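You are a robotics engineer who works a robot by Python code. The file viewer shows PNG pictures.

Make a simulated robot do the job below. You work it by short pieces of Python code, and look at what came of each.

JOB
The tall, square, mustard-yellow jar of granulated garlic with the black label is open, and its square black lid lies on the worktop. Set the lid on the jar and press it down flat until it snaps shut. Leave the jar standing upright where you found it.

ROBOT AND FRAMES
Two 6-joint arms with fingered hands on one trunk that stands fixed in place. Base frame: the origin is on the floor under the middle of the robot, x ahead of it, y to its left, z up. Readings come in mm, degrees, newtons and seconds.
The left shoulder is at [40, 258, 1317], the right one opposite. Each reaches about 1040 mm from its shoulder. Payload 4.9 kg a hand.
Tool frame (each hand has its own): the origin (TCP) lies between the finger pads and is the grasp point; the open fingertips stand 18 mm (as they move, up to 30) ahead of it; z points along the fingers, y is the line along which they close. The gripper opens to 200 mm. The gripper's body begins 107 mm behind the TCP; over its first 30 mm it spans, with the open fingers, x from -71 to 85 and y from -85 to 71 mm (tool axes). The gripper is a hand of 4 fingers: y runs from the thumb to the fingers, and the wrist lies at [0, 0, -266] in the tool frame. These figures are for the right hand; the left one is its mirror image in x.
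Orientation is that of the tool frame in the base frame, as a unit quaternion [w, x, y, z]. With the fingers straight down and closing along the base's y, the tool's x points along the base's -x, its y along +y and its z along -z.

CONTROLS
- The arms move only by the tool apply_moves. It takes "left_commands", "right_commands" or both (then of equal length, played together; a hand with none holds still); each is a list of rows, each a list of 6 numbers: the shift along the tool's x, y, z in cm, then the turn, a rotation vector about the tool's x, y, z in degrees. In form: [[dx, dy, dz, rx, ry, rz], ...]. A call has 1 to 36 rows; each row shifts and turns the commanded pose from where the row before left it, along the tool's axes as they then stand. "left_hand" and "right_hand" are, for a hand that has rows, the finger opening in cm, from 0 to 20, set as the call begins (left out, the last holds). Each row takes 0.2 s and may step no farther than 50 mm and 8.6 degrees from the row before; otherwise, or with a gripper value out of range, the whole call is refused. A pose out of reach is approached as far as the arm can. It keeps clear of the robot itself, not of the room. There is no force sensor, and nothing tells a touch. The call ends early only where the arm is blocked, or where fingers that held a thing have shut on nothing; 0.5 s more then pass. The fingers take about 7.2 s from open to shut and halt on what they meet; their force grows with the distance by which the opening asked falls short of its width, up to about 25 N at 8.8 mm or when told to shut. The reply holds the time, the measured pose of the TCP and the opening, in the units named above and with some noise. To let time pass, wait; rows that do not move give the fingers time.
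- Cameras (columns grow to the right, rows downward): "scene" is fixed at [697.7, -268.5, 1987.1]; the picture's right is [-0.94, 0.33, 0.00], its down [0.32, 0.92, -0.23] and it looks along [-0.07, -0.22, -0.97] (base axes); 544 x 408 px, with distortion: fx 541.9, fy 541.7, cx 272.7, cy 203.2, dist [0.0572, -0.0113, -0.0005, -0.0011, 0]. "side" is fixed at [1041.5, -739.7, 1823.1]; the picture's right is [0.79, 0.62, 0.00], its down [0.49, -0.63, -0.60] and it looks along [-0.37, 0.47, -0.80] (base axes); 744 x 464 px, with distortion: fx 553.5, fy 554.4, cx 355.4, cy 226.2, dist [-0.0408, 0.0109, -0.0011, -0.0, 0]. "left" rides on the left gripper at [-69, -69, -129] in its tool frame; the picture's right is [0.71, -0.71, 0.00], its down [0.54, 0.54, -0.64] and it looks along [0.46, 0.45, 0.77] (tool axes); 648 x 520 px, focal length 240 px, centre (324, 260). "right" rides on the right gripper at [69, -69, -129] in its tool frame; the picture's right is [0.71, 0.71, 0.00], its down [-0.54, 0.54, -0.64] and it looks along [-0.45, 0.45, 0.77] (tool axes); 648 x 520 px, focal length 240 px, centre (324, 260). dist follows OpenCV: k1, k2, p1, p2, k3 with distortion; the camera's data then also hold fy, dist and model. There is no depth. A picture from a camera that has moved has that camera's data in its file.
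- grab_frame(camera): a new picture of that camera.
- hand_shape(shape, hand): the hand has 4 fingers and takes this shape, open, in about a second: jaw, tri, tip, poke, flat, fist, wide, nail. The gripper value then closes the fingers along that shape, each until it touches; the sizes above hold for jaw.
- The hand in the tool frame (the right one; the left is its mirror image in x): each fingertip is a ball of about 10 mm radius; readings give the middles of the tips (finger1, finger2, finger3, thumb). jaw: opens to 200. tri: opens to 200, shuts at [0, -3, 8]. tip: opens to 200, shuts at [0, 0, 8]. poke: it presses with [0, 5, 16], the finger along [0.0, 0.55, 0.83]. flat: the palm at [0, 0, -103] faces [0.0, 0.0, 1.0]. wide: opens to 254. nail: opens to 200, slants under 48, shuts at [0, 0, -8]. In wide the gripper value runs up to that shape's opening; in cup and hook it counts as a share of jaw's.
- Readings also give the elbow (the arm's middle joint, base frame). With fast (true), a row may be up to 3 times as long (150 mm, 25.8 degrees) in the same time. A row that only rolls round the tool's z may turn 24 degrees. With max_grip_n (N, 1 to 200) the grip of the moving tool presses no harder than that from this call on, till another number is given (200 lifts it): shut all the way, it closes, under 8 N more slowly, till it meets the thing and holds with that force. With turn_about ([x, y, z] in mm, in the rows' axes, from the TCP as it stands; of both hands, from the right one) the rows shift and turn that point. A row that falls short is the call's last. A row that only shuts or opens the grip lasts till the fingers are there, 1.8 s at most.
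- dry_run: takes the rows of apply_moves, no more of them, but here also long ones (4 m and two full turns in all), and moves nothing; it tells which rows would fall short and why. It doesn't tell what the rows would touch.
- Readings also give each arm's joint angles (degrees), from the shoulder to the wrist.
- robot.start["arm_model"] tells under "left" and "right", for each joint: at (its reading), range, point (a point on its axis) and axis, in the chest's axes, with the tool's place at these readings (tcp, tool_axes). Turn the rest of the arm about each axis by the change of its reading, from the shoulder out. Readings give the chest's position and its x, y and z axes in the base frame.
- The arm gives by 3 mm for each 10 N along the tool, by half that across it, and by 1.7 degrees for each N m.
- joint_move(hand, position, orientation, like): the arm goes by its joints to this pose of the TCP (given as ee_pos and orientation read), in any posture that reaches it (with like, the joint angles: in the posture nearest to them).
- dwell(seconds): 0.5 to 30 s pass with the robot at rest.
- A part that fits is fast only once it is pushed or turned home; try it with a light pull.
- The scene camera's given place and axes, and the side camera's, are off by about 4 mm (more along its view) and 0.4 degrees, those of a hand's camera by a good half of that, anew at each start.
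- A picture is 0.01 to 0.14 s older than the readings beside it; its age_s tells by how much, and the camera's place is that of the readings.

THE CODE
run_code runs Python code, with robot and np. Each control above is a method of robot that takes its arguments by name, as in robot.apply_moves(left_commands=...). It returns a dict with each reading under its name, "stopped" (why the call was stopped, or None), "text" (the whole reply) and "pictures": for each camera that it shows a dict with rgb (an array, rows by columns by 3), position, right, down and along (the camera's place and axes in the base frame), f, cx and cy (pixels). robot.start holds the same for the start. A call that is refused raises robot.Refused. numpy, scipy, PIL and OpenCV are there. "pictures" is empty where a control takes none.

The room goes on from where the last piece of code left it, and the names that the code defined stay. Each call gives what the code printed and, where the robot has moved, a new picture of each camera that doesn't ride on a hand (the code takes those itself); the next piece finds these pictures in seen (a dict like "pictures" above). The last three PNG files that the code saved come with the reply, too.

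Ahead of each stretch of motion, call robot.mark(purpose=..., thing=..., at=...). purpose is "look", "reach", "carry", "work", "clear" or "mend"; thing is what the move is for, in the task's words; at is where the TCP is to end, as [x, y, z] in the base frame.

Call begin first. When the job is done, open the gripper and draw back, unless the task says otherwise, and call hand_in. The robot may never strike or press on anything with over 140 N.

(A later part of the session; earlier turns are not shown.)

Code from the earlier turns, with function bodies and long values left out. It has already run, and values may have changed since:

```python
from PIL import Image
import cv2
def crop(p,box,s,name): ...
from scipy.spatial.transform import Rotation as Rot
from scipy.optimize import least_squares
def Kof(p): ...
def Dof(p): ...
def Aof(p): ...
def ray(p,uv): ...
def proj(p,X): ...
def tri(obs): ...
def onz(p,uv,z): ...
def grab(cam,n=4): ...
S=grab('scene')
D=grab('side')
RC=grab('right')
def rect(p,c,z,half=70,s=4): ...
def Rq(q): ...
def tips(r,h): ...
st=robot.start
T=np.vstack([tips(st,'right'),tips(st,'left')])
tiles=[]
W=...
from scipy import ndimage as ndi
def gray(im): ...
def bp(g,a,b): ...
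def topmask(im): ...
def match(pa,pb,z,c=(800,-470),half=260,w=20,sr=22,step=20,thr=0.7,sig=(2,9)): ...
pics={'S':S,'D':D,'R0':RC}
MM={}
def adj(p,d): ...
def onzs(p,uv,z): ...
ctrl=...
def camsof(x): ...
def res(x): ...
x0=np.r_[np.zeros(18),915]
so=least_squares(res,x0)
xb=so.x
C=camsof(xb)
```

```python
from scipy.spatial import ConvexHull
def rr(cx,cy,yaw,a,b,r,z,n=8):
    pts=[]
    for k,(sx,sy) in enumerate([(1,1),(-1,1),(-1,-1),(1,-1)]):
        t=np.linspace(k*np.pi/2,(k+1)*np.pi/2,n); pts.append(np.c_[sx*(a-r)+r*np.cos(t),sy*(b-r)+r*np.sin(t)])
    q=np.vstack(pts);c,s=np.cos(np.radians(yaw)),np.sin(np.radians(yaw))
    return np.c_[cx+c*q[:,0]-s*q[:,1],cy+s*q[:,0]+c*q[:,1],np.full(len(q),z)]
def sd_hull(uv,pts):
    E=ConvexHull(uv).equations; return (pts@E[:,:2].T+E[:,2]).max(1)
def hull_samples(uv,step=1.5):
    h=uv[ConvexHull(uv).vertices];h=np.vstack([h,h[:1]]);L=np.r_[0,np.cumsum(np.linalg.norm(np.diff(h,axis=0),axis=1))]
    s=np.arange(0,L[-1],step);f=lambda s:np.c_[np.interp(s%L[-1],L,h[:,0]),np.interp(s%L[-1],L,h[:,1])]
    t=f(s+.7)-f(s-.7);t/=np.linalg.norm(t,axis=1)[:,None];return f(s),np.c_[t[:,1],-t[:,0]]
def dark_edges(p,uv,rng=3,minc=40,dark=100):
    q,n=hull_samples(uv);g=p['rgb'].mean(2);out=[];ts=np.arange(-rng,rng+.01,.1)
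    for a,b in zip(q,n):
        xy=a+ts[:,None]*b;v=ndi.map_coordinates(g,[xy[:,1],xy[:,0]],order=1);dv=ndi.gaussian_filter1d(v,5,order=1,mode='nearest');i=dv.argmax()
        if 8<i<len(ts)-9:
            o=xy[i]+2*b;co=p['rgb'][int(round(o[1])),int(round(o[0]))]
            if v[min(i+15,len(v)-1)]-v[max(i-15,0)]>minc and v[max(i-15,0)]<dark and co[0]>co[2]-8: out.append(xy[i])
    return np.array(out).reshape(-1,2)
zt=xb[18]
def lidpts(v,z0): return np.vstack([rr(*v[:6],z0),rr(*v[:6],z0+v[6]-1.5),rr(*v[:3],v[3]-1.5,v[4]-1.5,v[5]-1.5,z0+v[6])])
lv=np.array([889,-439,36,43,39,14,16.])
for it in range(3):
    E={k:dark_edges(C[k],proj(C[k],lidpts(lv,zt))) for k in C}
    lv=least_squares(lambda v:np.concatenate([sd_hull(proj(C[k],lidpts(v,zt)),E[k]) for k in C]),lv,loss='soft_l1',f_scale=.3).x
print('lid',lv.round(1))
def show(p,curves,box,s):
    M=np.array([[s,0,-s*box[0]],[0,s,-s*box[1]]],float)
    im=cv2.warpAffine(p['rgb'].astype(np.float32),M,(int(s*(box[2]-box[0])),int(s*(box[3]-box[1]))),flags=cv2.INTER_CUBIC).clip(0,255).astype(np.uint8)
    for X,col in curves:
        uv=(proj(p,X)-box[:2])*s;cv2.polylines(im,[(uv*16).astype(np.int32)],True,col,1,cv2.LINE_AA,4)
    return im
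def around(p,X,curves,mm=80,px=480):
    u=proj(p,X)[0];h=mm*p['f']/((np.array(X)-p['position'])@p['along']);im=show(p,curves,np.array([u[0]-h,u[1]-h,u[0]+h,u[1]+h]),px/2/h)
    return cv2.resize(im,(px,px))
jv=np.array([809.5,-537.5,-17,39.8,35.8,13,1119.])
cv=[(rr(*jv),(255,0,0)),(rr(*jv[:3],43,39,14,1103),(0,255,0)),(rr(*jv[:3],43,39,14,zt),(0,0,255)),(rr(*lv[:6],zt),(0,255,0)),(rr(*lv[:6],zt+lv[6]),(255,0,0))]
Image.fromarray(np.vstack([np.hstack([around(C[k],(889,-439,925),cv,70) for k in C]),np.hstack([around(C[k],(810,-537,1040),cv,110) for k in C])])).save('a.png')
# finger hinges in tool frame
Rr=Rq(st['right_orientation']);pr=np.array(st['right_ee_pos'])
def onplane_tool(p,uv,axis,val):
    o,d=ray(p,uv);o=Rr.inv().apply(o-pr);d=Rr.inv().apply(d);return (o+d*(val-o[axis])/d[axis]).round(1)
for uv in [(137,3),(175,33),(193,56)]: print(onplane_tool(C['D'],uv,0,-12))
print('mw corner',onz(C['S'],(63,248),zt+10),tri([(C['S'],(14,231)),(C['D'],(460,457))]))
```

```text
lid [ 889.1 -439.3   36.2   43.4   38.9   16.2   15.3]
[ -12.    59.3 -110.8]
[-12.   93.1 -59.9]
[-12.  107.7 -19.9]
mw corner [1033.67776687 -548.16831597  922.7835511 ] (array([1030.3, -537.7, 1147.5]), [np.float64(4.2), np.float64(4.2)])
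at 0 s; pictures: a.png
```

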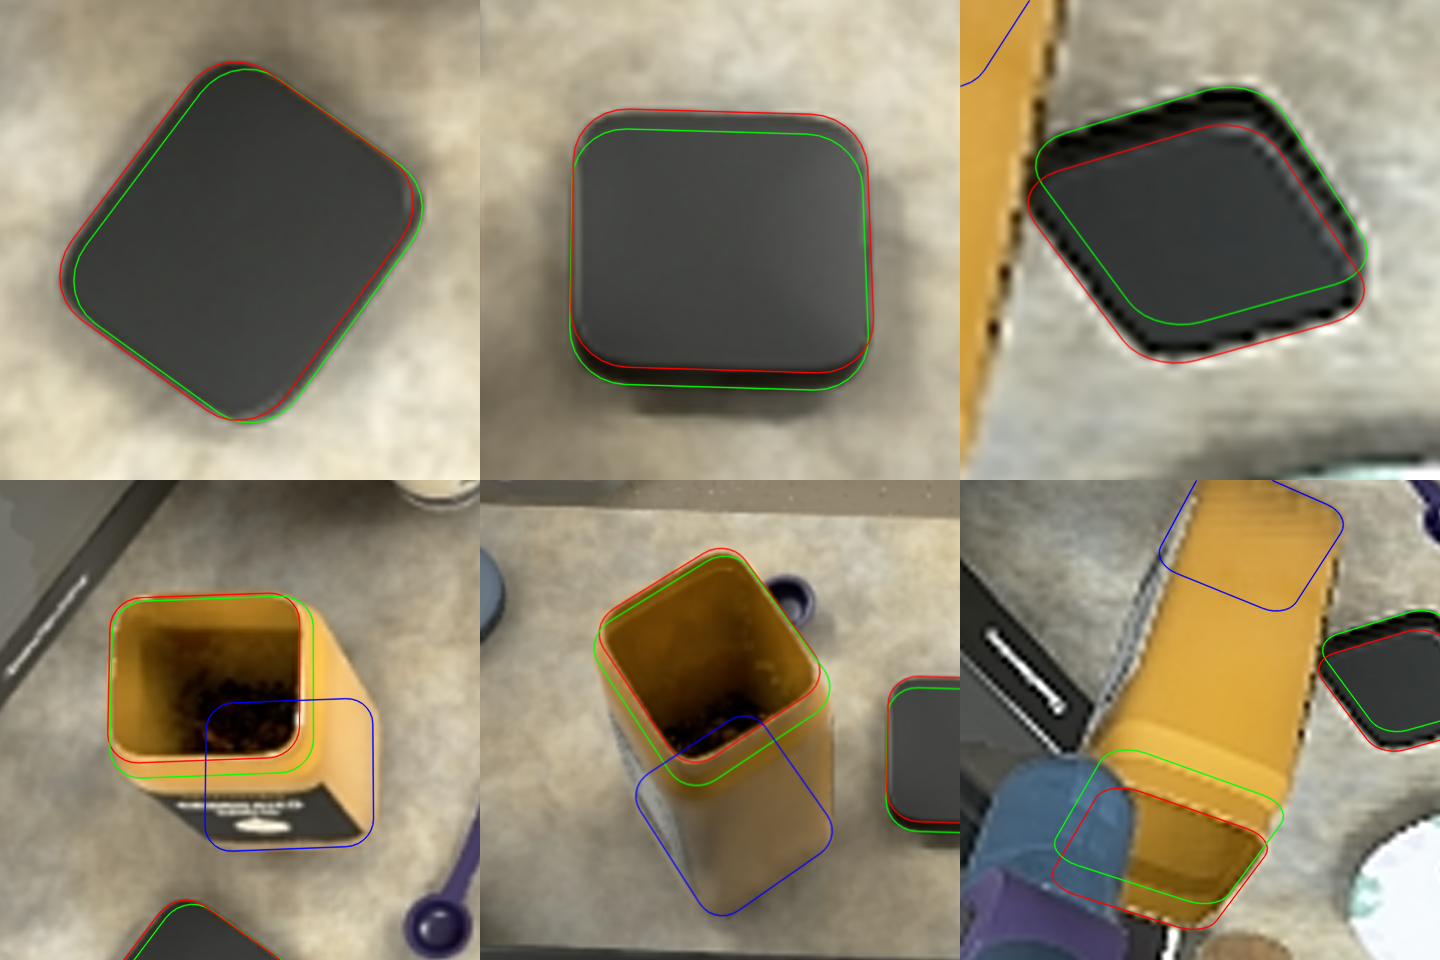

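```python
from scipy.interpolate import PchipInterpolator
def meas(n=5):
    rs=[robot.grab_frame(camera='side') for _ in range(n)]
    if 'right_ee_pos' not in rs[0]: print(rs[0].keys())
    return np.mean([r['right_ee_pos'] for r in rs],0),Rot.concatenate([Rq(r['right_orientation']) for r in rs]).mean(),np.mean([r['right_fingertips'] for r in rs],0)
def Rof(psi,th,roll=0):
    b=np.array([np.cos(np.radians(psi)),np.sin(np.radians(psi)),0]);t=np.radians(th)
    z=-b*np.sin(t)-np.array([0,0,np.cos(t)]);u=b*np.cos(t)-np.array([0,0,np.sin(t)]);w=np.cross(z,u)
    return Rot.from_rotvec(b*np.radians(roll))*Rot.from_matrix(np.c_[(u+w)/2**.5,(w-u)/2**.5,z])
def Moff(op): r=op/2+10; return np.array([r/2,-r/2,8])
def pose(M,psi,th,off,roll=0):
    R_=Rof(psi,th,roll);return np.array(M,float)-R_.apply(off),R_
def rows_of(poses,cur):
    p,R_=cur;rows=[]
    for q,Q in poses:
        rows.append([float(v) for v in np.r_[R_.inv().apply(q-p)/10,(R_.inv()*Q).as_rotvec(degrees=True)]]);p,R_=q,Q
    return rows
p0,R0,f0=meas();cmd=(p0,R0);print(p0,(R0.inv()*Rof(194,0)).as_rotvec(degrees=True))
def go(poses,**kw):
    global cmd,last
    last=robot.apply_moves(right_commands=rows_of(poses,cmd),**kw);cmd=poses[-1]
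    print('stopped',last['stopped'],'t',last['t'],'err',(np.array(last['right_ee_pos'])-cmd[0]).round(1),(Rq(last['right_orientation'])*cmd[1].inv()).as_rotvec(degrees=True).round(2),'w',last['right_gripper_width'],last['right_joint angles'])
    return last
off=Moff(158)
M0=p0+R0.apply(off)
W=np.array([[*M0,194,0],[620,-405,1195,174,26],[830,-395,1020,165,42],[910,-431,962,165,46]])
sp=PchipInterpolator([0,11,21,26],W)
path=[pose(w[:3],w[3],w[4],off) for w in sp(np.arange(1,27))]
rows=rows_of(path+[pose((919,-435.6,926),165,46,off)],cmd)
print(np.linalg.norm(np.array(rows)[:,:3],axis=1).round(1))
print(robot.dry_run(right_commands=rows)['text'])
r_=89
for q,Q in path[8::3]: print((q+Q.apply([[r_,0,8],[0,r_,8],[-r_,0,8],[0,-r_,8],[69,-69,-129],[0,0,-266]])).round(0).tolist())
```

```text
dict_keys(['stopped', 'text', 'taken', 'pictures'])
Traceback (most recent call last):
  File "code7", line 19, in <module>
    p0,R0,f0=meas();cmd=(p0,R0);print(p0,(R0.inv()*Rof(194,0)).as_rotvec(degrees=True))
             ~~~~^^
  File "code7", line 6, in meas
    return np.mean([r['right_ee_pos'] for r in rs],0),Rot.concatenate([Rq(r['right_orientation']) for r in rs]).mean(),np.mean([r['right_fingertips'] for r in rs],0)
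                    ~^^^^^^^^^^^^^^^^
KeyError: 'right_ee_pos'
at 0 s; pictures: none, as the robot has not moved
```

```python
for i in range(3):
    g=robot.grab_frame(camera='right');print(g['text'],g['pictures']['right']['position'])
am=st['arm_model']['right']
p0=np.array([405.5,-461.8,1336.8]);R0=Rq(st['right_orientation']);cmd=(p0,R0);print(p0,(R0.inv()*Rof(194,0)).as_rotvec(degrees=True))
def go(poses,**kw):
    global cmd,last
    last=robot.apply_moves(right_commands=rows_of(poses,cmd),**kw);cmd=poses[-1]
    print('stopped',last['stopped'],'t',last['t'],'err',(np.array(last['right_ee_pos'])-cmd[0]).round(1),(Rq(last['right_orientation'])*cmd[1].inv()).as_rotvec(degrees=True).round(2),'w',last['right_gripper_width'],last['right_joint angles'])
    return last
off=Moff(158)
M0=p0+R0.apply(off)
W=np.array([[*M0,194,0],[620,-405,1195,174,26],[830,-395,1020,165,42],[910,-431,962,165,46]])
sp=PchipInterpolator([0,11,21,26],W)
path=[pose(w[:3],w[3],w[4],off) for w in sp(np.arange(1,27))]
rows=rows_of(path+[pose((919,-435.6,926),165,46,off)],cmd)
print(np.linalg.norm(np.array(rows)[:,:3],axis=1).round(1))
print(robot.dry_run(right_commands=rows)['text'])
r_=89
for q,Q in path[8::3]: print((q+Q.apply([[r_,0,8],[0,r_,8],[-r_,0,8],[0,-r_,8],[69,-69,-129],[0,0,-266]])).round(0).tolist())
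```

```text
taken [ 311.2 -485.7 1465.8]
taken [ 311.2 -485.7 1465.8]
taken [ 311.2 -485.7 1465.8]
[ 405.5 -461.8 1336.8] [0.         0.         0.03762814]
[2.9 2.8 2.8 2.7 2.7 2.7 2.6 2.6 2.6 2.5 2.5 2.5 2.6 2.7 2.7 2.7 2.7 2.6
 2.5 2.4 2.2 2.1 2.1 2.  2.  2.  3.7]
right hand would fall short: row 7, 8, 9, 10, 11, 12, 13, 14, 15, 16, 17, 18, 19, 20, 21, 22, 24, 26 (row 7: joint 2 at its end (1 is at the shoulder); short by 27.0 mm and 3.0 degrees; another posture of the arm reaches the last pose)
right fingertips at the last pose, as now bent (base frame): [[930.0, -358.0, 915.0], [1033.0, -386.0, 1026.0], [993.0, -535.0, 1026.0], [889.0, -508.0, 915.0]]
[[577.0, -348.0, 1223.0], [694.0, -355.0, 1270.0], [686.0, -480.0, 1270.0], [570.0, -474.0, 1223.0], [490.0, -406.0, 1337.0], [529.0, -408.0, 1501.0]]
[[651.0, -341.0, 1180.0], [761.0, -355.0, 1239.0], [745.0, -480.0, 1239.0], [635.0, -466.0, 1180.0], [549.0, -391.0, 1285.0], [571.0, -394.0, 1451.0]]
[[721.0, -337.0, 1126.0], [825.0, -357.0, 1195.0], [801.0, -481.0, 1195.0], [698.0, -461.0, 1126.0], [607.0, -379.0, 1221.0], [613.0, -380.0, 1389.0]]
[[788.0, -335.0, 1069.0], [884.0, -359.0, 1147.0], [854.0, -481.0, 1147.0], [758.0, -457.0, 1069.0], [664.0, -369.0, 1155.0], [656.0, -367.0, 1323.0]]
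[[846.0, -334.0, 1020.0], [937.0, -358.0, 1104.0], [904.0, -480.0, 1104.0], [814.0, -456.0, 1020.0], [717.0, -365.0, 1099.0], [698.0, -360.0, 1266.0]]
[[896.0, -350.0, 983.0], [983.0, -374.0, 1071.0], [950.0, -495.0, 1071.0], [864.0, -472.0, 983.0], [763.0, -380.0, 1056.0], [737.0, -373.0, 1222.0]]
at 0 s; pictures: scene, side
```

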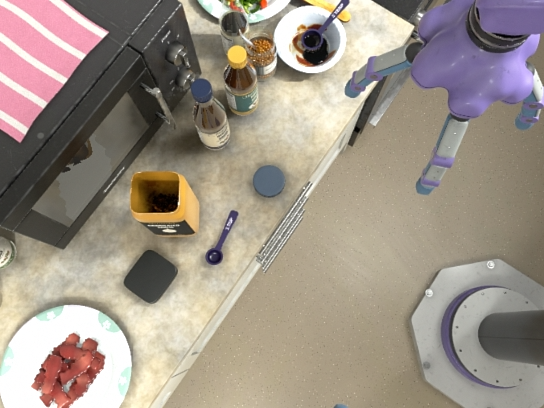

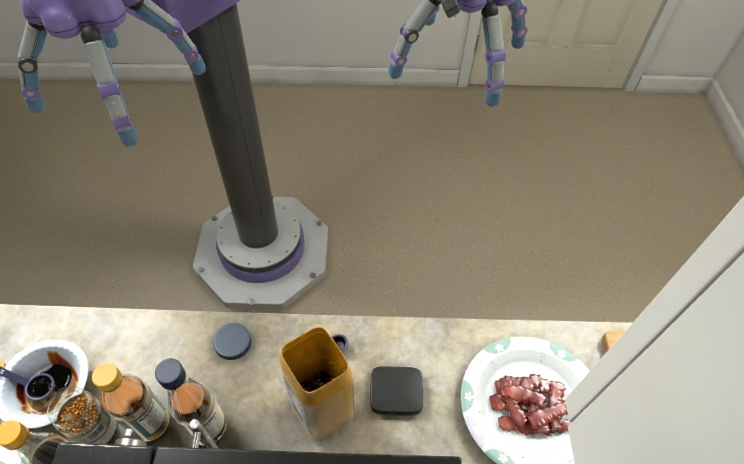

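```python
AX=np.array(am['axis']);PT=np.array(am['point']);AT=np.array(am['at']);RG=np.array(am['range']);CH=np.array([0,0,1317.]);J=[0,1,3,4,5,6]
TA=Rot.from_matrix(np.array(am['tool_axes']).T).as_matrix()
def rod(a,t):
    a=a/np.linalg.norm(a);K=np.array([[0,-a[2],a[1]],[a[2],0,-a[0]],[-a[1],a[0],0]]);return np.eye(3)+np.sin(t)*K+(1-np.cos(t))*K@K
def fk(q6):
    Rm=np.eye(3);t=np.zeros(3);pts=[]
    for j,q in zip(J,q6):
        pts.append(Rm@PT[j]+t+CH);Rj=rod(AX[j],np.radians(q-AT[j]));t=t+Rm@(PT[j]-Rj@PT[j]);Rm=Rm@Rj
    return Rm@np.array(am['tcp'])+t+CH,Rm@TA,np.array(pts)
def ik(ps,q0):
    Tm=ps[1].as_matrix()
    def f(q):
        p,Rm,_=fk(q);return np.r_[p-ps[0],150*(Rm-Tm).ravel()]
    s=least_squares(f,np.clip(q0,RG[J,0]+.01,RG[J,1]-.01),bounds=(RG[J,0],RG[J,1]),max_nfev=60);return s.x,np.sqrt(2*s.cost)
rng=np.random.default_rng(0)
def allik(ps,n=40):
    out=[]
    for i in range(n):
        q,e=ik(ps,rng.uniform(RG[J,0],RG[J,1]))
        if e<.5 and not any(np.abs(q-o).max()<3 for o in out): out.append(q)
    return sorted(out,key=lambda q:q[1])
for nm,ps in [('start',cmd),('r6',path[5]),('r11',path[10]),('r21',path[20]),('push',pose((919,-435.6,926),165,46,off)),('grasp',pose((871,-384,925),166,32,Moff(118))),('place',pose((810,-537,1118),161.5,32,Moff(118))),('press',pose((810,-537,1131),161.5,15,Moff(0)))]:
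    print(nm)
    for q in allik(ps): print('   ',q.round(0),'elbow',fk(q)[2][2].round(0))
```

```text
start
    [ 13. 134. 108. -81. 110.  98.] elbow [  13. -528. 1575.]
r6
r11
r21
    [ 49.  11.  70. 153.  93. 117.] elbow [ 337. -329. 1099.]
    [ 49.  11.  70.  29. -93.  -8.] elbow [ 337. -329. 1099.]
push
    [ 61.  11.  32.  14. -56. -23.] elbow [ 378. -329. 1171.]
grasp
    [ 59.   8.  39. 158.  79. 121.] elbow [ 375. -311. 1157.]
    [ 59.   8.  39.  22. -79. -15.] elbow [ 375. -312. 1157.]
place
    [ 65.  23.  54. 155. 107. 104.] elbow [ 366. -403. 1203.]
    [  65.   23.   54.   43. -107.   -8.] elbow [ 366. -403. 1203.]
press
    [ 79.  21.  32. 144. 119.  94.] elbow [ 389. -391. 1281.]
    [  79.   21.   32.   45. -119.   -5.] elbow [ 389. -391. 1281.]
at 0 s; pictures: none, as the robot has not moved
```

```python
qs=AT[J]
for M,psi,th in [((760,-380,1200),168,44),((800,-380,1180),168,44),((720,-380,1240),170,50),((780,-370,1220),168,46)]:
    ps=pose(M,psi,th,off);q,e=ik(ps,[55,12,70,30,-100,-8]);print(M,ps[0].round(0),q.round(0),round(e,2))
    for s in np.linspace(0,1,9):
        p,Rm,pts=fk(qs+(q-qs)*s);tp=p+np.array([[110,0,8],[0,110,8],[-110,0,8],[0,-110,8]])@Rm.T
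        d=ps[0]-p0;d/=np.linalg.norm(d)
        print('    ',p.round(0),'dev',np.linalg.norm(np.cross(p-p0,d)).round(0),'low',tp[:,2].min().round(0),'wrist',pts[4].round(0),'elb',pts[2].round(0))
```

```text
(760, -380, 1200) [ 799. -388. 1249.] [  55.   13.   88.   48. -125.    6.] 0.0
     [ 406. -461. 1336.] dev 1.0 low 1328.0 wrist [ 406. -462. 1602.] elb [  13. -528. 1575.]
     [ 517. -417. 1372.] dev 64.0 low 1317.0 wrist [ 398. -520. 1586.] elb [  15. -586. 1496.]
     [ 600. -402. 1483.] dev 187.0 low 1393.0 wrist [ 402. -564. 1556.] elb [  35. -621. 1409.]
     [ 641. -465. 1599.] dev 309.0 low 1513.0 wrist [ 420. -589. 1517.] elb [  74. -631. 1323.]
     [ 665. -585. 1636.] dev 382.0 low 1576.0 wrist [ 453. -592. 1477.] elb [ 128. -615. 1246.]
     [ 706. -678. 1564.] dev 385.0 low 1477.0 wrist [ 496. -568. 1444.] elb [ 191. -575. 1186.]
     [ 762. -669. 1430.] dev 312.0 low 1326.0 wrist [ 544. -519. 1424.] elb [ 256. -512. 1147.]
     [ 802. -554. 1309.] dev 171.0 low 1219.0 wrist [ 587. -445. 1422.] elb [ 314. -432. 1131.]
     [ 799. -388. 1249.] dev 0.0 low 1190.0 wrist [ 618. -350. 1441.] elb [ 358. -340. 1138.]
(800, -380, 1180) [ 839. -388. 1229.] [  58.   11.   80.   41. -115.   -1.] 0.0
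     [ 406. -461. 1336.] dev 1.0 low 1328.0 wrist [ 406. -462. 1602.] elb [  13. -528. 1575.]
     [ 517. -426. 1376.] dev 68.0 low 1322.0 wrist [ 397. -527. 1591.] elb [  14. -587. 1495.]
     [ 601. -421. 1485.] dev 192.0 low 1395.0 wrist [ 401. -579. 1561.] elb [  35. -622. 1407.]
     [ 644. -490. 1598.] dev 316.0 low 1509.0 wrist [ 421. -612. 1519.] elb [  76. -631. 1320.]
     [ 671. -611. 1633.] dev 394.0 low 1574.0 wrist [ 458. -619. 1474.] elb [ 132. -614. 1244.]
     [ 716. -706. 1560.] dev 405.0 low 1476.0 wrist [ 509. -596. 1434.] elb [ 198. -571. 1185.]
     [ 781. -698. 1423.] dev 338.0 low 1322.0 wrist [ 566. -543. 1408.] elb [ 265. -507. 1149.]
     [ 834. -575. 1296.] dev 191.0 low 1206.0 wrist [ 620. -459. 1403.] elb [ 324. -424. 1137.]
     [ 839. -388. 1229.] dev 0.0 low 1170.0 wrist [ 658. -350. 1421.] elb [ 367. -330. 1149.]
(720, -380, 1240) [ 754. -386. 1293.] [  52.   16.  101.   56. -130.   10.] 0.0
     [ 406. -461. 1336.] dev 1.0 low 1328.0 wrist [ 406. -462. 1602.] elb [  13. -528. 1575.]
     [ 512. -404. 1364.] dev 53.0 low 1309.0 wrist [ 398. -509. 1580.] elb [  15. -585. 1499.]
     [ 591. -373. 1472.] dev 165.0 low 1384.0 wrist [ 402. -542. 1549.] elb [  34. -620. 1415.]
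     [ 631. -420. 1592.] dev 281.0 low 1506.0 wrist [ 417. -557. 1514.] elb [  70. -631. 1330.]
     [ 654. -529. 1639.] dev 348.0 low 1577.0 wrist [ 441. -553. 1481.] elb [ 120. -618. 1253.]
     [ 690. -618. 1581.] dev 345.0 low 1493.0 wrist [ 472. -529. 1456.] elb [ 179. -582. 1191.]
     [ 736. -617. 1461.] dev 272.0 low 1357.0 wrist [ 506. -485. 1443.] elb [ 241. -525. 1147.]
     [ 763. -521. 1350.] dev 144.0 low 1256.0 wrist [ 535. -425. 1446.] elb [ 298. -450. 1125.]
     [ 754. -386. 1293.] dev 0.0 low 1229.0 wrist [ 553. -351. 1464.] elb [ 344. -363. 1124.]
(780, -370, 1220) [ 817. -378. 1271.] [  58.   11.   85.   44. -122.    3.] 0.0
     [ 406. -461. 1336.] dev 1.0 low 1328.0 wrist [ 406. -462. 1602.] elb [  13. -528. 1575.]
     [ 517. -421. 1375.] dev 59.0 low 1320.0 wrist [ 396. -523. 1589.] elb [  14. -587. 1495.]
     [ 600. -410. 1487.] dev 180.0 low 1397.0 wrist [ 400. -570. 1560.] elb [  35. -622. 1406.]
     [ 640. -474. 1605.] dev 306.0 low 1517.0 wrist [ 420. -597. 1520.] elb [  77. -631. 1319.]
     [ 664. -593. 1644.] dev 384.0 low 1586.0 wrist [ 455. -600. 1480.] elb [ 134. -613. 1243.]
     [ 707. -685. 1575.] dev 391.0 low 1490.0 wrist [ 501. -575. 1447.] elb [ 200. -570. 1185.]
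     [ 769. -675. 1445.] dev 321.0 low 1342.0 wrist [ 553. -521. 1429.] elb [ 268. -504. 1150.]
     [ 817. -553. 1328.] dev 179.0 low 1236.0 wrist [ 599. -441. 1432.] elb [ 327. -421. 1140.]
     [ 817. -378. 1271.] dev 0.0 low 1209.0 wrist [ 630. -338. 1455.] elb [ 370. -326. 1153.]
at 0 s; pictures: none, as the robot has not moved
```

```python
for M,psi,th in [((760,-380,1200),168,44),((720,-380,1240),170,50),((680,-380,1200),170,50),((640,-380,1180),175,50)]:
    ps=pose(M,psi,th,off);q,e=ik(ps,[55,12,70,140,100,100]);print(M,ps[0].round(0),q.round(0),round(e,2))
    for s in np.linspace(0,1,9):
        p,Rm,pts=fk(qs+(q-qs)*s);tp=p+np.array([[110,0,8],[0,110,8],[-110,0,8],[0,-110,8]])@Rm.T
        d=ps[0]-p0;d/=np.linalg.norm(d)
        print('    ',p.round(0),'dev',np.linalg.norm(np.cross(p-p0,d)).round(0),'low',tp[tp[:,2].argmin()].round(0),'wrist',pts[4].round(0))
for psi in (155,160,165,170):
    for th in (44,46,50):
        q,e=ik(pose((919,-435.6,926),psi,th,off),[55,12,40,150,60,120]);print(psi,th,q.round(1),round(e,2))
```

```text
(760, -380, 1200) [ 799. -388. 1249.] [ 55.  13.  88. 140. 125.  98.] 0.0
     [ 406. -461. 1336.] dev 1.0 low [ 349. -556. 1328.] wrist [ 406. -462. 1602.]
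     [ 383. -341. 1390.] dev 133.0 low [ 331. -410. 1321.] wrist [ 398. -520. 1586.]
     [ 336. -308. 1524.] dev 239.0 low [ 291. -324. 1425.] wrist [ 402. -564. 1556.]
     [ 283. -402. 1646.] dev 291.0 low [ 233. -365. 1555.] wrist [ 421. -589. 1517.]
     [ 273. -579. 1672.] dev 308.0 low [ 202. -517. 1614.] wrist [ 453. -592. 1477.]
     [ 347. -741. 1580.] dev 340.0 low [ 334. -809. 1495.] wrist [ 496. -568. 1444.]
     [ 505. -782. 1423.] dev 345.0 low [ 518. -791. 1314.] wrist [ 543. -519. 1424.]
     [ 686. -653. 1289.] dev 239.0 low [ 693. -598. 1193.] wrist [ 587. -445. 1422.]
     [ 799. -388. 1249.] dev 0.0 low [ 766. -302. 1190.] wrist [ 618. -350. 1441.]
(720, -380, 1240) [ 754. -386. 1293.] [ 52.  16. 101. 142. 130.  96.] 0.0
     [ 406. -461. 1336.] dev 1.0 low [ 349. -556. 1328.] wrist [ 406. -462. 1602.]
     [ 373. -333. 1383.] dev 140.0 low [ 322. -404. 1316.] wrist [ 398. -509. 1580.]
     [ 319. -292. 1514.] dev 250.0 low [ 272. -313. 1416.] wrist [ 402. -542. 1549.]
     [ 264. -377. 1637.] dev 305.0 low [ 209. -350. 1546.] wrist [ 417. -557. 1514.]
     [ 255. -549. 1671.] dev 316.0 low [ 181. -497. 1608.] wrist [ 441. -553. 1481.]
     [ 330. -707. 1593.] dev 327.0 low [ 329. -781. 1511.] wrist [ 472. -529. 1456.]
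     [ 484. -750. 1451.] dev 320.0 low [ 507. -763. 1344.] wrist [ 506. -485. 1443.]
     [ 655. -631. 1329.] dev 219.0 low [ 668. -579. 1233.] wrist [ 535. -425. 1446.]
     [ 754. -386. 1293.] dev 0.0 low [ 724. -302. 1229.] wrist [ 553. -351. 1464.]
(680, -380, 1200) [ 714. -386. 1253.] [ 44.  20. 110. 145. 131.  99.] 0.0
     [ 406. -461. 1336.] dev 1.0 low [ 349. -556. 1328.] wrist [ 406. -462. 1602.]
     [ 367. -326. 1374.] dev 145.0 low [ 314. -398. 1309.] wrist [ 402. -501. 1571.]
     [ 313. -279. 1500.] dev 247.0 low [ 259. -304. 1407.] wrist [ 407. -525. 1535.]
     [ 265. -358. 1624.] dev 283.0 low [ 201. -338. 1537.] wrist [ 419. -533. 1497.]
     [ 264. -524. 1663.] dev 279.0 low [ 181. -485. 1602.] wrist [ 438. -524. 1462.]
     [ 340. -679. 1589.] dev 291.0 low [ 344. -759. 1513.] wrist [ 460. -499. 1435.]
     [ 482. -725. 1444.] dev 293.0 low [ 507. -743. 1338.] wrist [ 483. -460. 1419.]
     [ 632. -615. 1308.] dev 204.0 low [ 645. -566. 1210.] wrist [ 502. -410. 1415.]
     [ 714. -386. 1253.] dev 0.0 low [ 684. -302. 1189.] wrist [ 513. -351. 1424.]
(640, -380, 1180) [ 674. -383. 1233.] [ 36.  30. 118. 160. 128. 106.] 0.0
     [ 406. -461. 1336.] dev 1.0 low [ 349. -556. 1328.] wrist [ 406. -462. 1602.]
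     [ 362. -317. 1371.] dev 154.0 low [ 307. -389. 1308.] wrist [ 404. -492. 1567.]
     [ 307. -265. 1501.] dev 258.0 low [ 247. -291. 1412.] wrist [ 408. -510. 1529.]
     [ 267. -344. 1632.] dev 286.0 low [ 193. -330. 1551.] wrist [ 416. -513. 1491.]
     [ 278. -511. 1677.] dev 272.0 low [ 185. -483. 1624.] wrist [ 428. -503. 1458.]
     [ 359. -666. 1603.] dev 282.0 low [ 370. -749. 1531.] wrist [ 442. -481. 1431.]
     [ 493. -709. 1451.] dev 285.0 low [ 518. -729. 1346.] wrist [ 455. -449. 1412.]
     [ 620. -601. 1303.] dev 196.0 low [ 629. -554. 1204.] wrist [ 465. -410. 1403.]
     [ 674. -383. 1233.] dev 0.0 low [ 637. -302. 1169.] wrist [ 471. -365. 1404.]
155 44 [ 68.8   8.8  18.9 152.9  54.  144.1] 0.0
155 46 [ 63.8   8.8  27.5 152.3  56.1 143.6] 0.0
155 50 [ 57.7   8.6  37.1 151.   56.1 144.7] 0.0
160 44 [ 66.4   9.8  23.1 158.9  54.7 135.6] 0.0
160 46 [ 62.3   9.8  30.2 158.5  55.9 135.7] 0.0
160 50 [ 56.5   9.8  39.1 157.8  55.3 137.2] 0.0
165 44 [ 65.3  10.6  25.2 164.   55.  128.3] 1.86
165 46 [ 61.5  10.7  31.5 164.   55.8 128.5] 1.63
165 50 [ 55.8  10.9  40.2 164.   54.7 130. ] 1.61
170 44 [ 64.5  10.4  27.  164.   56.3 124.2] 13.57
170 46 [ 61.1  10.4  32.5 164.   56.7 124.7] 13.82
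170 50 [ 55.7  10.6  40.6 164.   55.4 126.5] 14.7
at 0 s; pictures: none, as the robot has not moved
```

```python
ps1=pose((720,-365,1250),170,50,off);q1,e=ik(ps1,[52,16,100,56,-130,10]);print(q1.round(1),e,ps1[0])
def wq(R_): x=R_.as_quat();return [float(x[3]),float(x[0]),float(x[1]),float(x[2])]
robot.mark(purpose='reach',thing='square black lid',at=[float(v) for v in pose((919,-435.6,926),165,46,off)[0]])
try:
    last=robot.joint_move(hand='right',position=[float(v) for v in ps1[0]],orientation=wq(ps1[1]),like=[float(v) for v in np.insert(q1,2,0)]);cmd=ps1;print(last['text'])
    pics['R1']=grab('right');Image.fromarray(pics['R1']['rgb'].astype(np.uint8)).save('a.png')
except robot.Refused as ex: print('refused',ex)
```

```text
[  53.8   13.6  100.8   54.9 -132.7   10.8] 2.07209039161012e-12 [ 753.80242114 -370.96027886 1303.35139549]
refused it found no way there; nothing moved
at 0 s; pictures: scene, side
```

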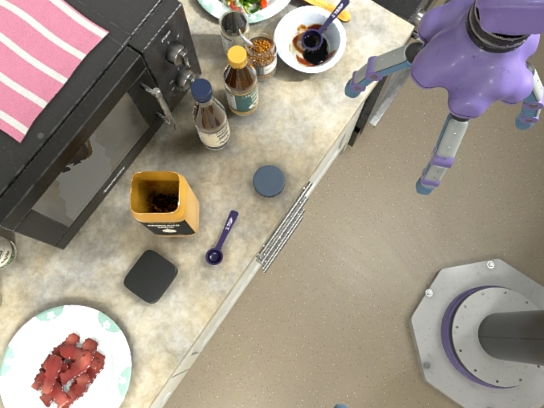

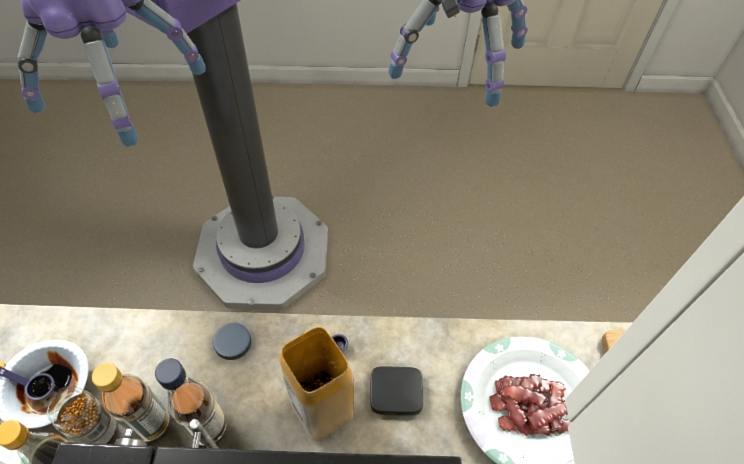

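```python
from scipy.optimize import minimize
qe,e=ik(path[20],[49,11,70,29,-93,-8])
TP=np.array([[110,0,8],[0,110,8],[-110,0,8],[0,-110,8],[0,0,-266]])
def trace(qa,qb,n=10):
    o=[fk(qa+(qb-qa)*s) for s in np.linspace(0,1,n)]
    return np.array([x[0] for x in o]),np.array([x[0]+TP@x[1].T for x in o])
def cost(q):
    pa,ta=trace(qs,q);pb,tb=trace(q,qe)
    L=np.linalg.norm(np.diff(ta,axis=0),axis=2).mean(1).sum()+np.linalg.norm(np.diff(tb,axis=0),axis=2).mean(1).sum()
    d=pa[-1]-pa[0];d/=np.linalg.norm(d);dev=np.linalg.norm(np.cross(pa-pa[0],d),axis=1).max()
    return L+5*max(0,dev-120)+5*max(0,1280-pa[:,2].min())+5*max(0,ta[...,1].max()+240)+5*max(0,min(pa[0,2],pa[-1,2])-20-pa[:,2].min())
s=minimize(cost,[10,60,110,-20,-40,30],bounds=[(-60,160),(0,68),(10,135),(-150,150),(-140,-30),(-160,160)],method='Powell',options=dict(maxfev=900))
qm=s.x;print(qm.round(1),s.fun)
for a,b in ((qs,qm),(qm,qe)):
    pa,ta=trace(a,b)
    for p,t in zip(pa,ta): print(p.round(0),'wrist',t[4].round(0),'low',t[t[:,2].argmin()].round(0))
```

```text
[ 24.1  34.8 105.7 -31.4 -30.   40.1] 953.3603451443521
[ 406. -461. 1336.] wrist [ 406. -461. 1602.] low [ 349. -556. 1328.]
[ 468. -441. 1316.] wrist [ 410. -496. 1570.] low [ 443. -543. 1280.]
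[ 529. -412. 1317.] wrist [ 418. -523. 1532.] low [ 537. -507. 1262.]
[ 584. -385. 1339.] wrist [ 429. -539. 1490.] low [ 505. -364. 1265.]
[ 629. -371. 1376.] wrist [ 442. -546. 1447.] low [ 576. -338. 1285.]
[ 665. -376. 1416.] wrist [ 458. -542. 1403.] low [ 641. -326. 1321.]
[ 693. -400. 1446.] wrist [ 475. -528. 1362.] low [ 697. -333. 1359.]
[ 715. -437. 1455.] wrist [ 493. -503. 1324.] low [ 493. -503. 1324.]
[ 733. -474. 1438.] wrist [ 511. -469. 1292.] low [ 511. -469. 1292.]
[ 750. -500. 1394.] wrist [ 527. -427. 1268.] low [ 527. -427. 1268.]
[ 750. -500. 1394.] wrist [ 527. -427. 1268.] low [ 527. -427. 1268.]
[ 772. -533. 1363.] wrist [ 546. -430. 1266.] low [ 546. -430. 1266.]
[ 792. -556. 1326.] wrist [ 566. -431. 1264.] low [ 793. -617. 1234.]
[ 812. -567. 1284.] wrist [ 585. -429. 1262.] low [ 797. -622. 1190.]
[ 829. -566. 1241.] wrist [ 605. -424. 1261.] low [ 799. -615. 1147.]
[ 844. -553. 1198.] wrist [ 624. -417. 1260.] low [ 800. -599. 1108.]
[ 857. -529. 1158.] wrist [ 644. -407. 1260.] low [ 801. -574. 1074.]
[ 865. -495. 1122.] wrist [ 662. -394. 1261.] low [ 800. -542. 1046.]
[ 870. -453. 1092.] wrist [ 681. -378. 1263.] low [ 800. -506. 1025.]
[ 870. -406. 1068.] wrist [ 698. -360. 1266.] low [ 839. -317. 1010.]
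at 0 s; pictures: none, as the robot has not moved
```

```python
def cost2(q):
    pa,ta=trace(qs,q);pe,te=trace(qe,qe,1)
    L=np.linalg.norm(np.diff(ta,axis=0),axis=2).mean(1).sum()+np.linalg.norm(ta[-1]-te[0],axis=1).mean()
    d=pa[-1]-pa[0];d/=np.linalg.norm(d);dev=np.linalg.norm(np.cross(pa-pa[0],d),axis=1).max()
    return L+5*max(0,dev-140)+5*max(0,1290-pa[:,2].min())+5*max(0,ta[...,1].max()+235)+5*max(0,min(pa[0,2],pa[-1,2])-25-pa[:,2].min())+2*max(0,-430-pa[-1,1])
s=minimize(cost2,[18,28,105,-15,-35,35],bounds=[(-60,160),(0,68),(10,135),(-150,150),(-140,-35),(-160,160)],method='SLSQP',options=dict(maxiter=60))
qm=s.x;print(qm.round(1),s.fun)
pa,ta=trace(qs,qm)
for p,t in zip(pa,ta): print(p.round(0),'wrist',t[4].round(0),'low',t[t[:,2].argmin()].round(0))
from scipy.spatial.transform import Slerp
def line(a,b,n,off=np.zeros(3)):
    sl=Slerp([0,1],Rot.concatenate([a[1],b[1]]));A=a[0]+a[1].apply(off);B=b[0]+b[1].apply(off)
    return [(A+(B-A)*s-sl(s).apply(off),sl(s)) for s in np.linspace(0,1,n+1)[1:]]
pm,Rm,_=fk(qm);psm=(pm,Rot.from_matrix(Rm));print(Rm.round(2))
q=qm
for ps in line(psm,path[20],12):
    q,e=ik(ps,q);print(q.round(0),round(e,1),(ps[0]+ps[1].apply([[-89,0,8],[0,-89,8]])).round(0).tolist())
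```

```text
[ 21.9   4.3 104.9 -57.5 -35.   26.4] 814.9986227348853
[ 406. -461. 1336.] wrist [ 406. -461. 1602.] low [ 349. -556. 1328.]
[ 477. -448. 1302.] wrist [ 415. -505. 1555.] low [ 457. -550. 1266.]
[ 547. -419. 1290.] wrist [ 428. -534. 1498.] low [ 453. -404. 1234.]
[ 609. -388. 1300.] wrist [ 445. -546. 1437.] low [ 538. -372. 1217.]
[ 660. -366. 1325.] wrist [ 465. -540. 1375.] low [ 620. -337. 1227.]
[ 699. -362. 1355.] wrist [ 486. -516. 1316.] low [ 693. -315. 1255.]
[ 726. -373. 1374.] wrist [ 506. -475. 1266.] low [ 506. -475. 1266.]
[ 745. -392. 1373.] wrist [ 524. -420. 1227.] low [ 524. -420. 1227.]
[ 756. -406. 1347.] wrist [ 539. -354. 1203.] low [ 539. -354. 1203.]
[ 760. -402. 1299.] wrist [ 547. -281. 1196.] low [ 547. -281. 1196.]
[[ 0.6   0.04  0.8 ]
 [ 0.56  0.69 -0.46]
 [-0.57  0.73  0.39]]
[ 22.   5. 106. -44. -39.  16.] 0.0 [[729.0, -459.0, 1336.0], [767.0, -466.0, 1217.0]]
[ 23.   5. 106. -33. -43.   9.] 0.0 [[745.0, -462.0, 1319.0], [771.0, -464.0, 1196.0]]
[ 24.   6. 106. -23. -49.   4.] 0.0 [[761.0, -464.0, 1301.0], [775.0, -463.0, 1176.0]]
[ 25.   7. 105. -15. -55.   0.] 0.0 [[778.0, -467.0, 1282.0], [779.0, -461.0, 1156.0]]
[ 27.   8. 103.  -7. -61.  -2.] 0.0 [[794.0, -469.0, 1262.0], [783.0, -460.0, 1137.0]]
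[ 29.   9. 101.  -0. -67.  -4.] 0.0 [[811.0, -472.0, 1242.0], [787.0, -459.0, 1119.0]]
[ 31.   9.  98.   6. -72.  -5.] 0.0 [[827.0, -474.0, 1221.0], [791.0, -458.0, 1101.0]]
[ 34.  10.  94.  12. -78.  -5.] 0.0 [[843.0, -475.0, 1199.0], [795.0, -457.0, 1084.0]]
[ 37.  10.  90.  17. -82.  -6.] 0.0 [[859.0, -477.0, 1176.0], [799.0, -457.0, 1067.0]]
[ 41.  11.  85.  22. -87.  -6.] 0.0 [[874.0, -478.0, 1153.0], [804.0, -456.0, 1051.0]]
[ 44.  11.  78.  26. -90.  -7.] 0.0 [[889.0, -479.0, 1129.0], [808.0, -456.0, 1035.0]]
[ 49.  11.  70.  29. -93.  -8.] 0.0 [[904.0, -480.0, 1104.0], [814.0, -456.0, 1020.0]]
at 0 s; pictures: none, as the robot has not moved
```

```python
try:
    last=robot.joint_move(hand='right',position=[float(v) for v in psm[0]],orientation=wq(psm[1]),like=[float(v) for v in np.insert(qm,2,0)]);cmd=psm;print(last['text'])
    pics['R1']=grab('right');Image.fromarray(pics['R1']['rgb'].astype(np.uint8)).save('a.png')
    pth=line(cmd,path[20],14)
    print(robot.dry_run(right_commands=rows_of(pth+path[21:]+[pose((919,-435.6,926),165,46,off)],cmd))['text'])
except robot.Refused as ex: print('refused',ex)
```

```text
refused it found no way there; nothing moved
at 0 s; pictures: scene, side
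```

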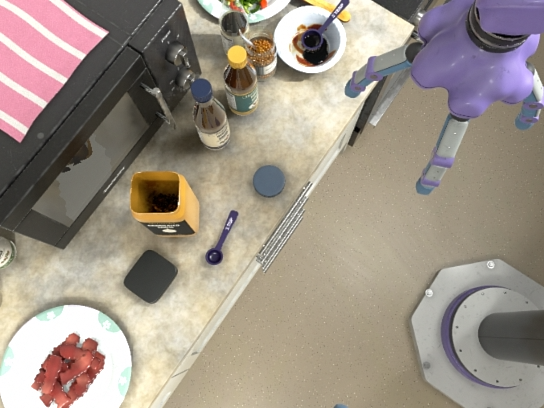

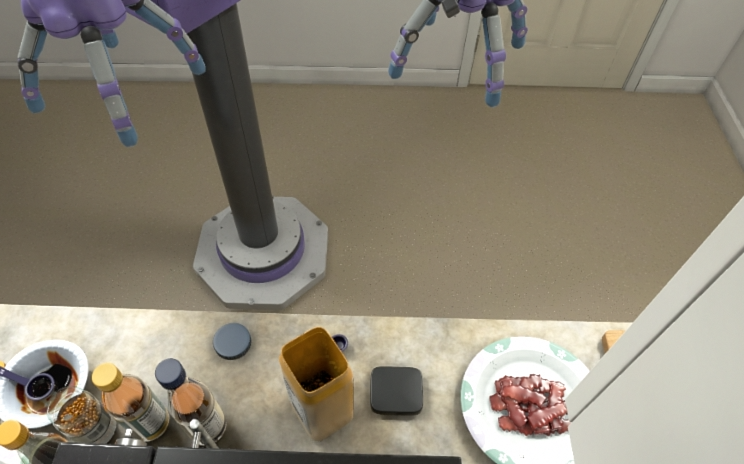

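```python
def fkp(q): p,Rm,_=fk(q);return (p,Rot.from_matrix(Rm))
jp=[fkp(qs+(qm-qs)*s) for s in np.linspace(0,1,21)[1:]]
rw=rows_of(jp+line(psm,path[20],12)+[path[-1],pose((919,-435.6,926),165,46,off)],cmd)
print(np.linalg.norm(np.array(rw)[:,3:],axis=1).round(1))
d=robot.dry_run(right_commands=rw);print(d['text'],d.keys())
print(robot.dry_run(right_commands=rw[:20])['text'])
```

```text
[11.5 11.3 11.1 10.9 10.6 10.3 10.1  9.8  9.5  9.2  9.   8.7  8.5  8.3
  8.1  8.   7.9  7.8  7.8  7.9  6.1  6.1  6.1  6.1  6.1  6.1  6.1  6.1
  6.1  6.1  6.1  6.1  4.   0. ]
every row is in reach
right fingertips at the last pose, as now bent (base frame): [[930.0, -359.0, 915.0], [1033.0, -386.0, 1026.0], [993.0, -535.0, 1026.0], [889.0, -508.0, 915.0]] dict_keys(['stopped', 'text', 'every row is in reach', 'right fingertips at the last pose, as now bent (base frame)', 'pictures'])
every row is in reach
right fingertips at the last pose, as now bent (base frame): [[832.0, -344.0, 1240.0], [771.0, -331.0, 1381.0], [701.0, -467.0, 1364.0], [762.0, -481.0, 1222.0]]
at 0 s; pictures: scene, side
```

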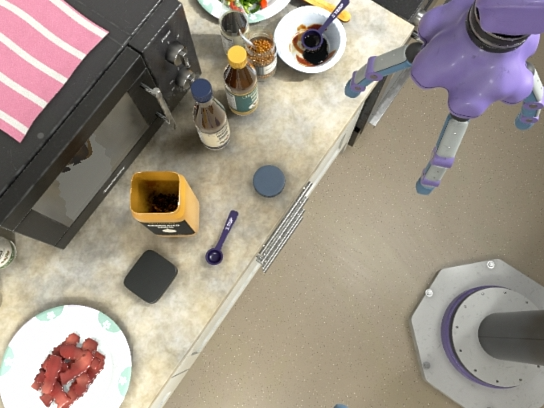

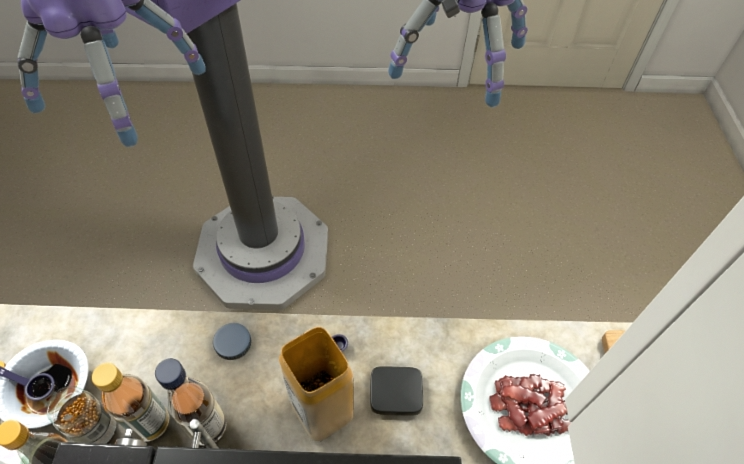

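```python
def bez(c,s):
    s=np.asarray(s)[:,None];return (1-s)**3*qs+3*s*(1-s)**2*c[:6]+3*s*s*(1-s)*c[6:]+s**3*qe
TP2=np.array([[90,0,8],[0,90,8],[-90,0,8],[0,-90,8],[0,0,-266]])
def djar(X):
    X=np.asarray(X);c,s=np.cos(np.radians(-18.5)),np.sin(np.radians(-18.5));d=X[...,:2]-[809.5,-537.5]
    a=np.maximum(np.abs(d@[c,s])-30,0);b=np.maximum(np.abs(d@[-s,c])-25,0)
    return np.hypot(np.maximum(np.hypot(a,b)-15,0),np.maximum(X[...,2]-1120,0))
def cost3(c):
    Q=bez(c,np.linspace(0,1,15));o=[fk(q) for q in Q];t=np.array([x[0]+TP2@x[1].T for x in o])
    L=(np.diff(t,axis=0)**2).sum()/5/60+(np.diff(Q,axis=0)**2).sum()/30
    return L+3*np.maximum(t[...,1]+270,0).sum()+3*np.maximum(60-djar(t[:-2]),0).sum()+3*np.maximum(-580-t[...,1],0).sum()
c0=np.r_[qs+(qm-qs)*.6,qm]
s=minimize(cost3,c0,method='SLSQP',options=dict(maxiter=60));cb=s.x
ss=np.linspace(0,1,201);PS=[fkp(q) for q in bez(cb,ss)]
dl=np.array([max(np.linalg.norm(b[0]-a[0])/40,np.degrees((a[1].inv()*b[1]).magnitude())/7.8) for a,b in zip(PS,PS[1:])]);Ls=np.r_[0,np.cumsum(dl)];n=int(np.ceil(Ls[-1]));print(n)
Q=bez(cb,np.interp(np.linspace(0,Ls[-1],n+1)[1:],Ls,ss));jp=[fkp(q) for q in Q]
for q,ps in zip(Q,jp):
    t=ps[0]+ps[1].apply(TP2);print(q.round(0),ps[0].round(0),t[:,2].min().round(0),djar(t).min().round(0))
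print(robot.dry_run(right_commands=rows_of(jp+[pose((919,-435.6,926),178,46,off)],cmd))['text'])
```

```text
25
[ 10. 132. 104. -73. 104.  97.] [ 440. -455. 1332.] 1312.0 318.0
[  7. 131. 101. -66.  98.  95.] [ 471. -446. 1324.] 1293.0 292.0
[  4. 128.  99. -60.  92.  92.] [ 497. -435. 1315.] 1273.0 270.0
[  2. 125.  98. -54.  86.  90.] [ 521. -424. 1306.] 1254.0 252.0
[  1. 122.  98. -48.  79.  87.] [ 543. -412. 1297.] 1237.0 237.0
[ -1. 119.  98. -42.  73.  83.] [ 563. -402. 1290.] 1222.0 227.0
[ -2. 115.  99. -36.  67.  80.] [ 581. -392. 1284.] 1210.0 220.0
[ -3. 110.  99. -31.  61.  76.] [ 599. -383. 1280.] 1201.0 206.0
[ -4. 106. 101. -25.  54.  72.] [ 615. -378. 1276.] 1194.0 190.0
[ -4. 101. 102. -20.  47.  68.] [ 630. -374. 1274.] 1190.0 176.0
[ -4.  96. 104. -14.  40.  63.] [ 644. -374. 1272.] 1188.0 163.0
[ -4.  90. 105.  -9.  32.  58.] [ 658. -376. 1270.] 1186.0 151.0
[ -4.  84. 107.  -3.  24.  53.] [ 671. -381. 1267.] 1183.0 138.0
[ -3.  77. 109.   3.  14.  47.] [ 683. -388. 1261.] 1178.0 123.0
[ -1.  69. 111.   9.   4.  40.] [ 695. -396. 1252.] 1169.0 107.0
[  1.  60. 113.  15.  -7.  33.] [ 708. -403. 1239.] 1155.0 89.0
[  5.  50. 114.  21. -21.  24.] [ 724. -407. 1221.] 1136.0 73.0
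[ 10.  40. 113.  26. -35.  16.] [ 745. -406. 1200.] 1114.0 65.0
[ 16.  32. 110.  30. -47.   9.] [ 769. -402. 1178.] 1093.0 61.0
[ 22.  25. 105.  32. -58.   4.] [ 795. -396. 1157.] 1074.0 60.0
[ 28.  20.  99.  32. -68.  -0.] [ 818. -391. 1137.] 1058.0 58.0
[ 33.  17.  93.  32. -75.  -3.] [ 838. -389. 1118.] 1045.0 52.0
[ 38.  14.  86.  32. -82.  -5.] [ 854. -391. 1100.] 1034.0 52.0
[ 44.  12.  78.  30. -88.  -7.] [ 865. -396. 1083.] 1025.0 50.0
[ 49.  11.  70.  29. -93.  -8.] [ 870. -406. 1068.] 1020.0 38.0
every row is in reach
right fingertips at the last pose, as now bent (base frame): [[912.0, -358.0, 915.0], [1019.0, -362.0, 1026.0], [1014.0, -516.0, 1026.0], [906.0, -513.0, 915.0]]
at 0 s; pictures: scene, side
```

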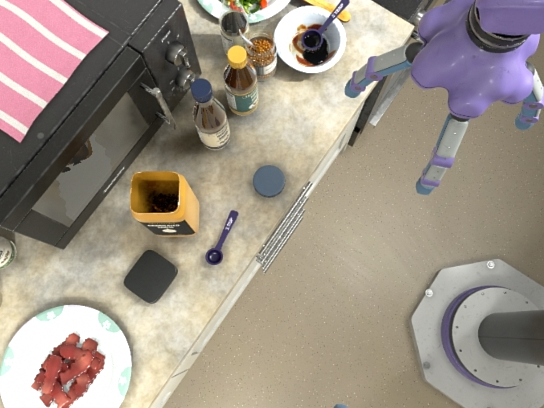

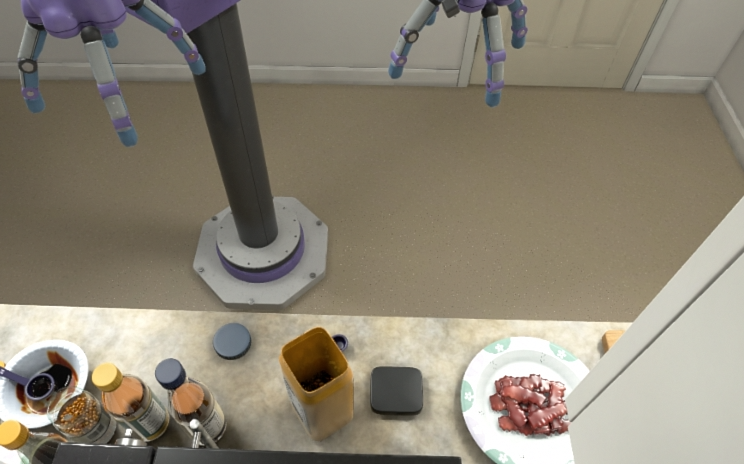

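```python
robot.mark(purpose='reach',thing='square black lid',at=[float(v) for v in pose((919,-435.6,926),165,46,off)[0]])
r=go(jp[:18],right_hand=15.8);print(r['text'])
pics['R1']=grab('right');Image.fromarray(pics['R1']['rgb'].astype(np.uint8)).resize((1296,1040)).save('a.png')
LOG={'1':(r,cmd,grab('scene'),grab('side'))}
```

```text
stopped None t 4.4 err [ 0.   1.5 -0.5] [-0.35 -0.08 -0.03] w 154.9 [10.0, 39.7, 0.0, 112.6, 26.4, -34.4, 15.2]
t: 4.4
left_ee_pos: [709.5, -48.4, 1280.4]
left_orientation: [-0.002, 0.267, 0.964, 0.001]
left_gripper_width: 200.0
left_shape: jaw
left_fingertips: [[-109.3, 0.7, 8.3], [0.2, 110.0, 8.5], [110.0, -0.3, 7.9], [-0.6, -109.8, 7.8]]
left_joint angles: [107.6, -23.3, 0.0, 2.2, 60.8, -139.4, 137.2]
left_elbow: [358.7, 107.9, 1451.6]
right_ee_pos: [744.9, -404.7, 1199.6]
right_orientation: [0.561, 0.403, 0.581, 0.43]
right_gripper_width: 154.9
right_shape: jaw
right_fingertips: [[88.0, -0.5, 8.4], [0.0, 89.2, 8.0], [-88.1, -0.3, 7.8], [-0.4, -88.3, 7.5]]
right_joint angles: [10.0, 39.7, 0.0, 112.6, 26.4, -34.4, 15.2]
right_elbow: [125.0, -494.7, 1038.7]
right joints allow a turn about the tool's z of: [150.0, -180.0]
chest position: [-0.3, 0.5, 1317.0]
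chest axes: [[1.0, -0.0001, 0.0002], [0.0001, 1.0, 0.0002], [-0.0002, -0.0002, 1.0]]
at 4 s; pictures: scene, side, a.png
```

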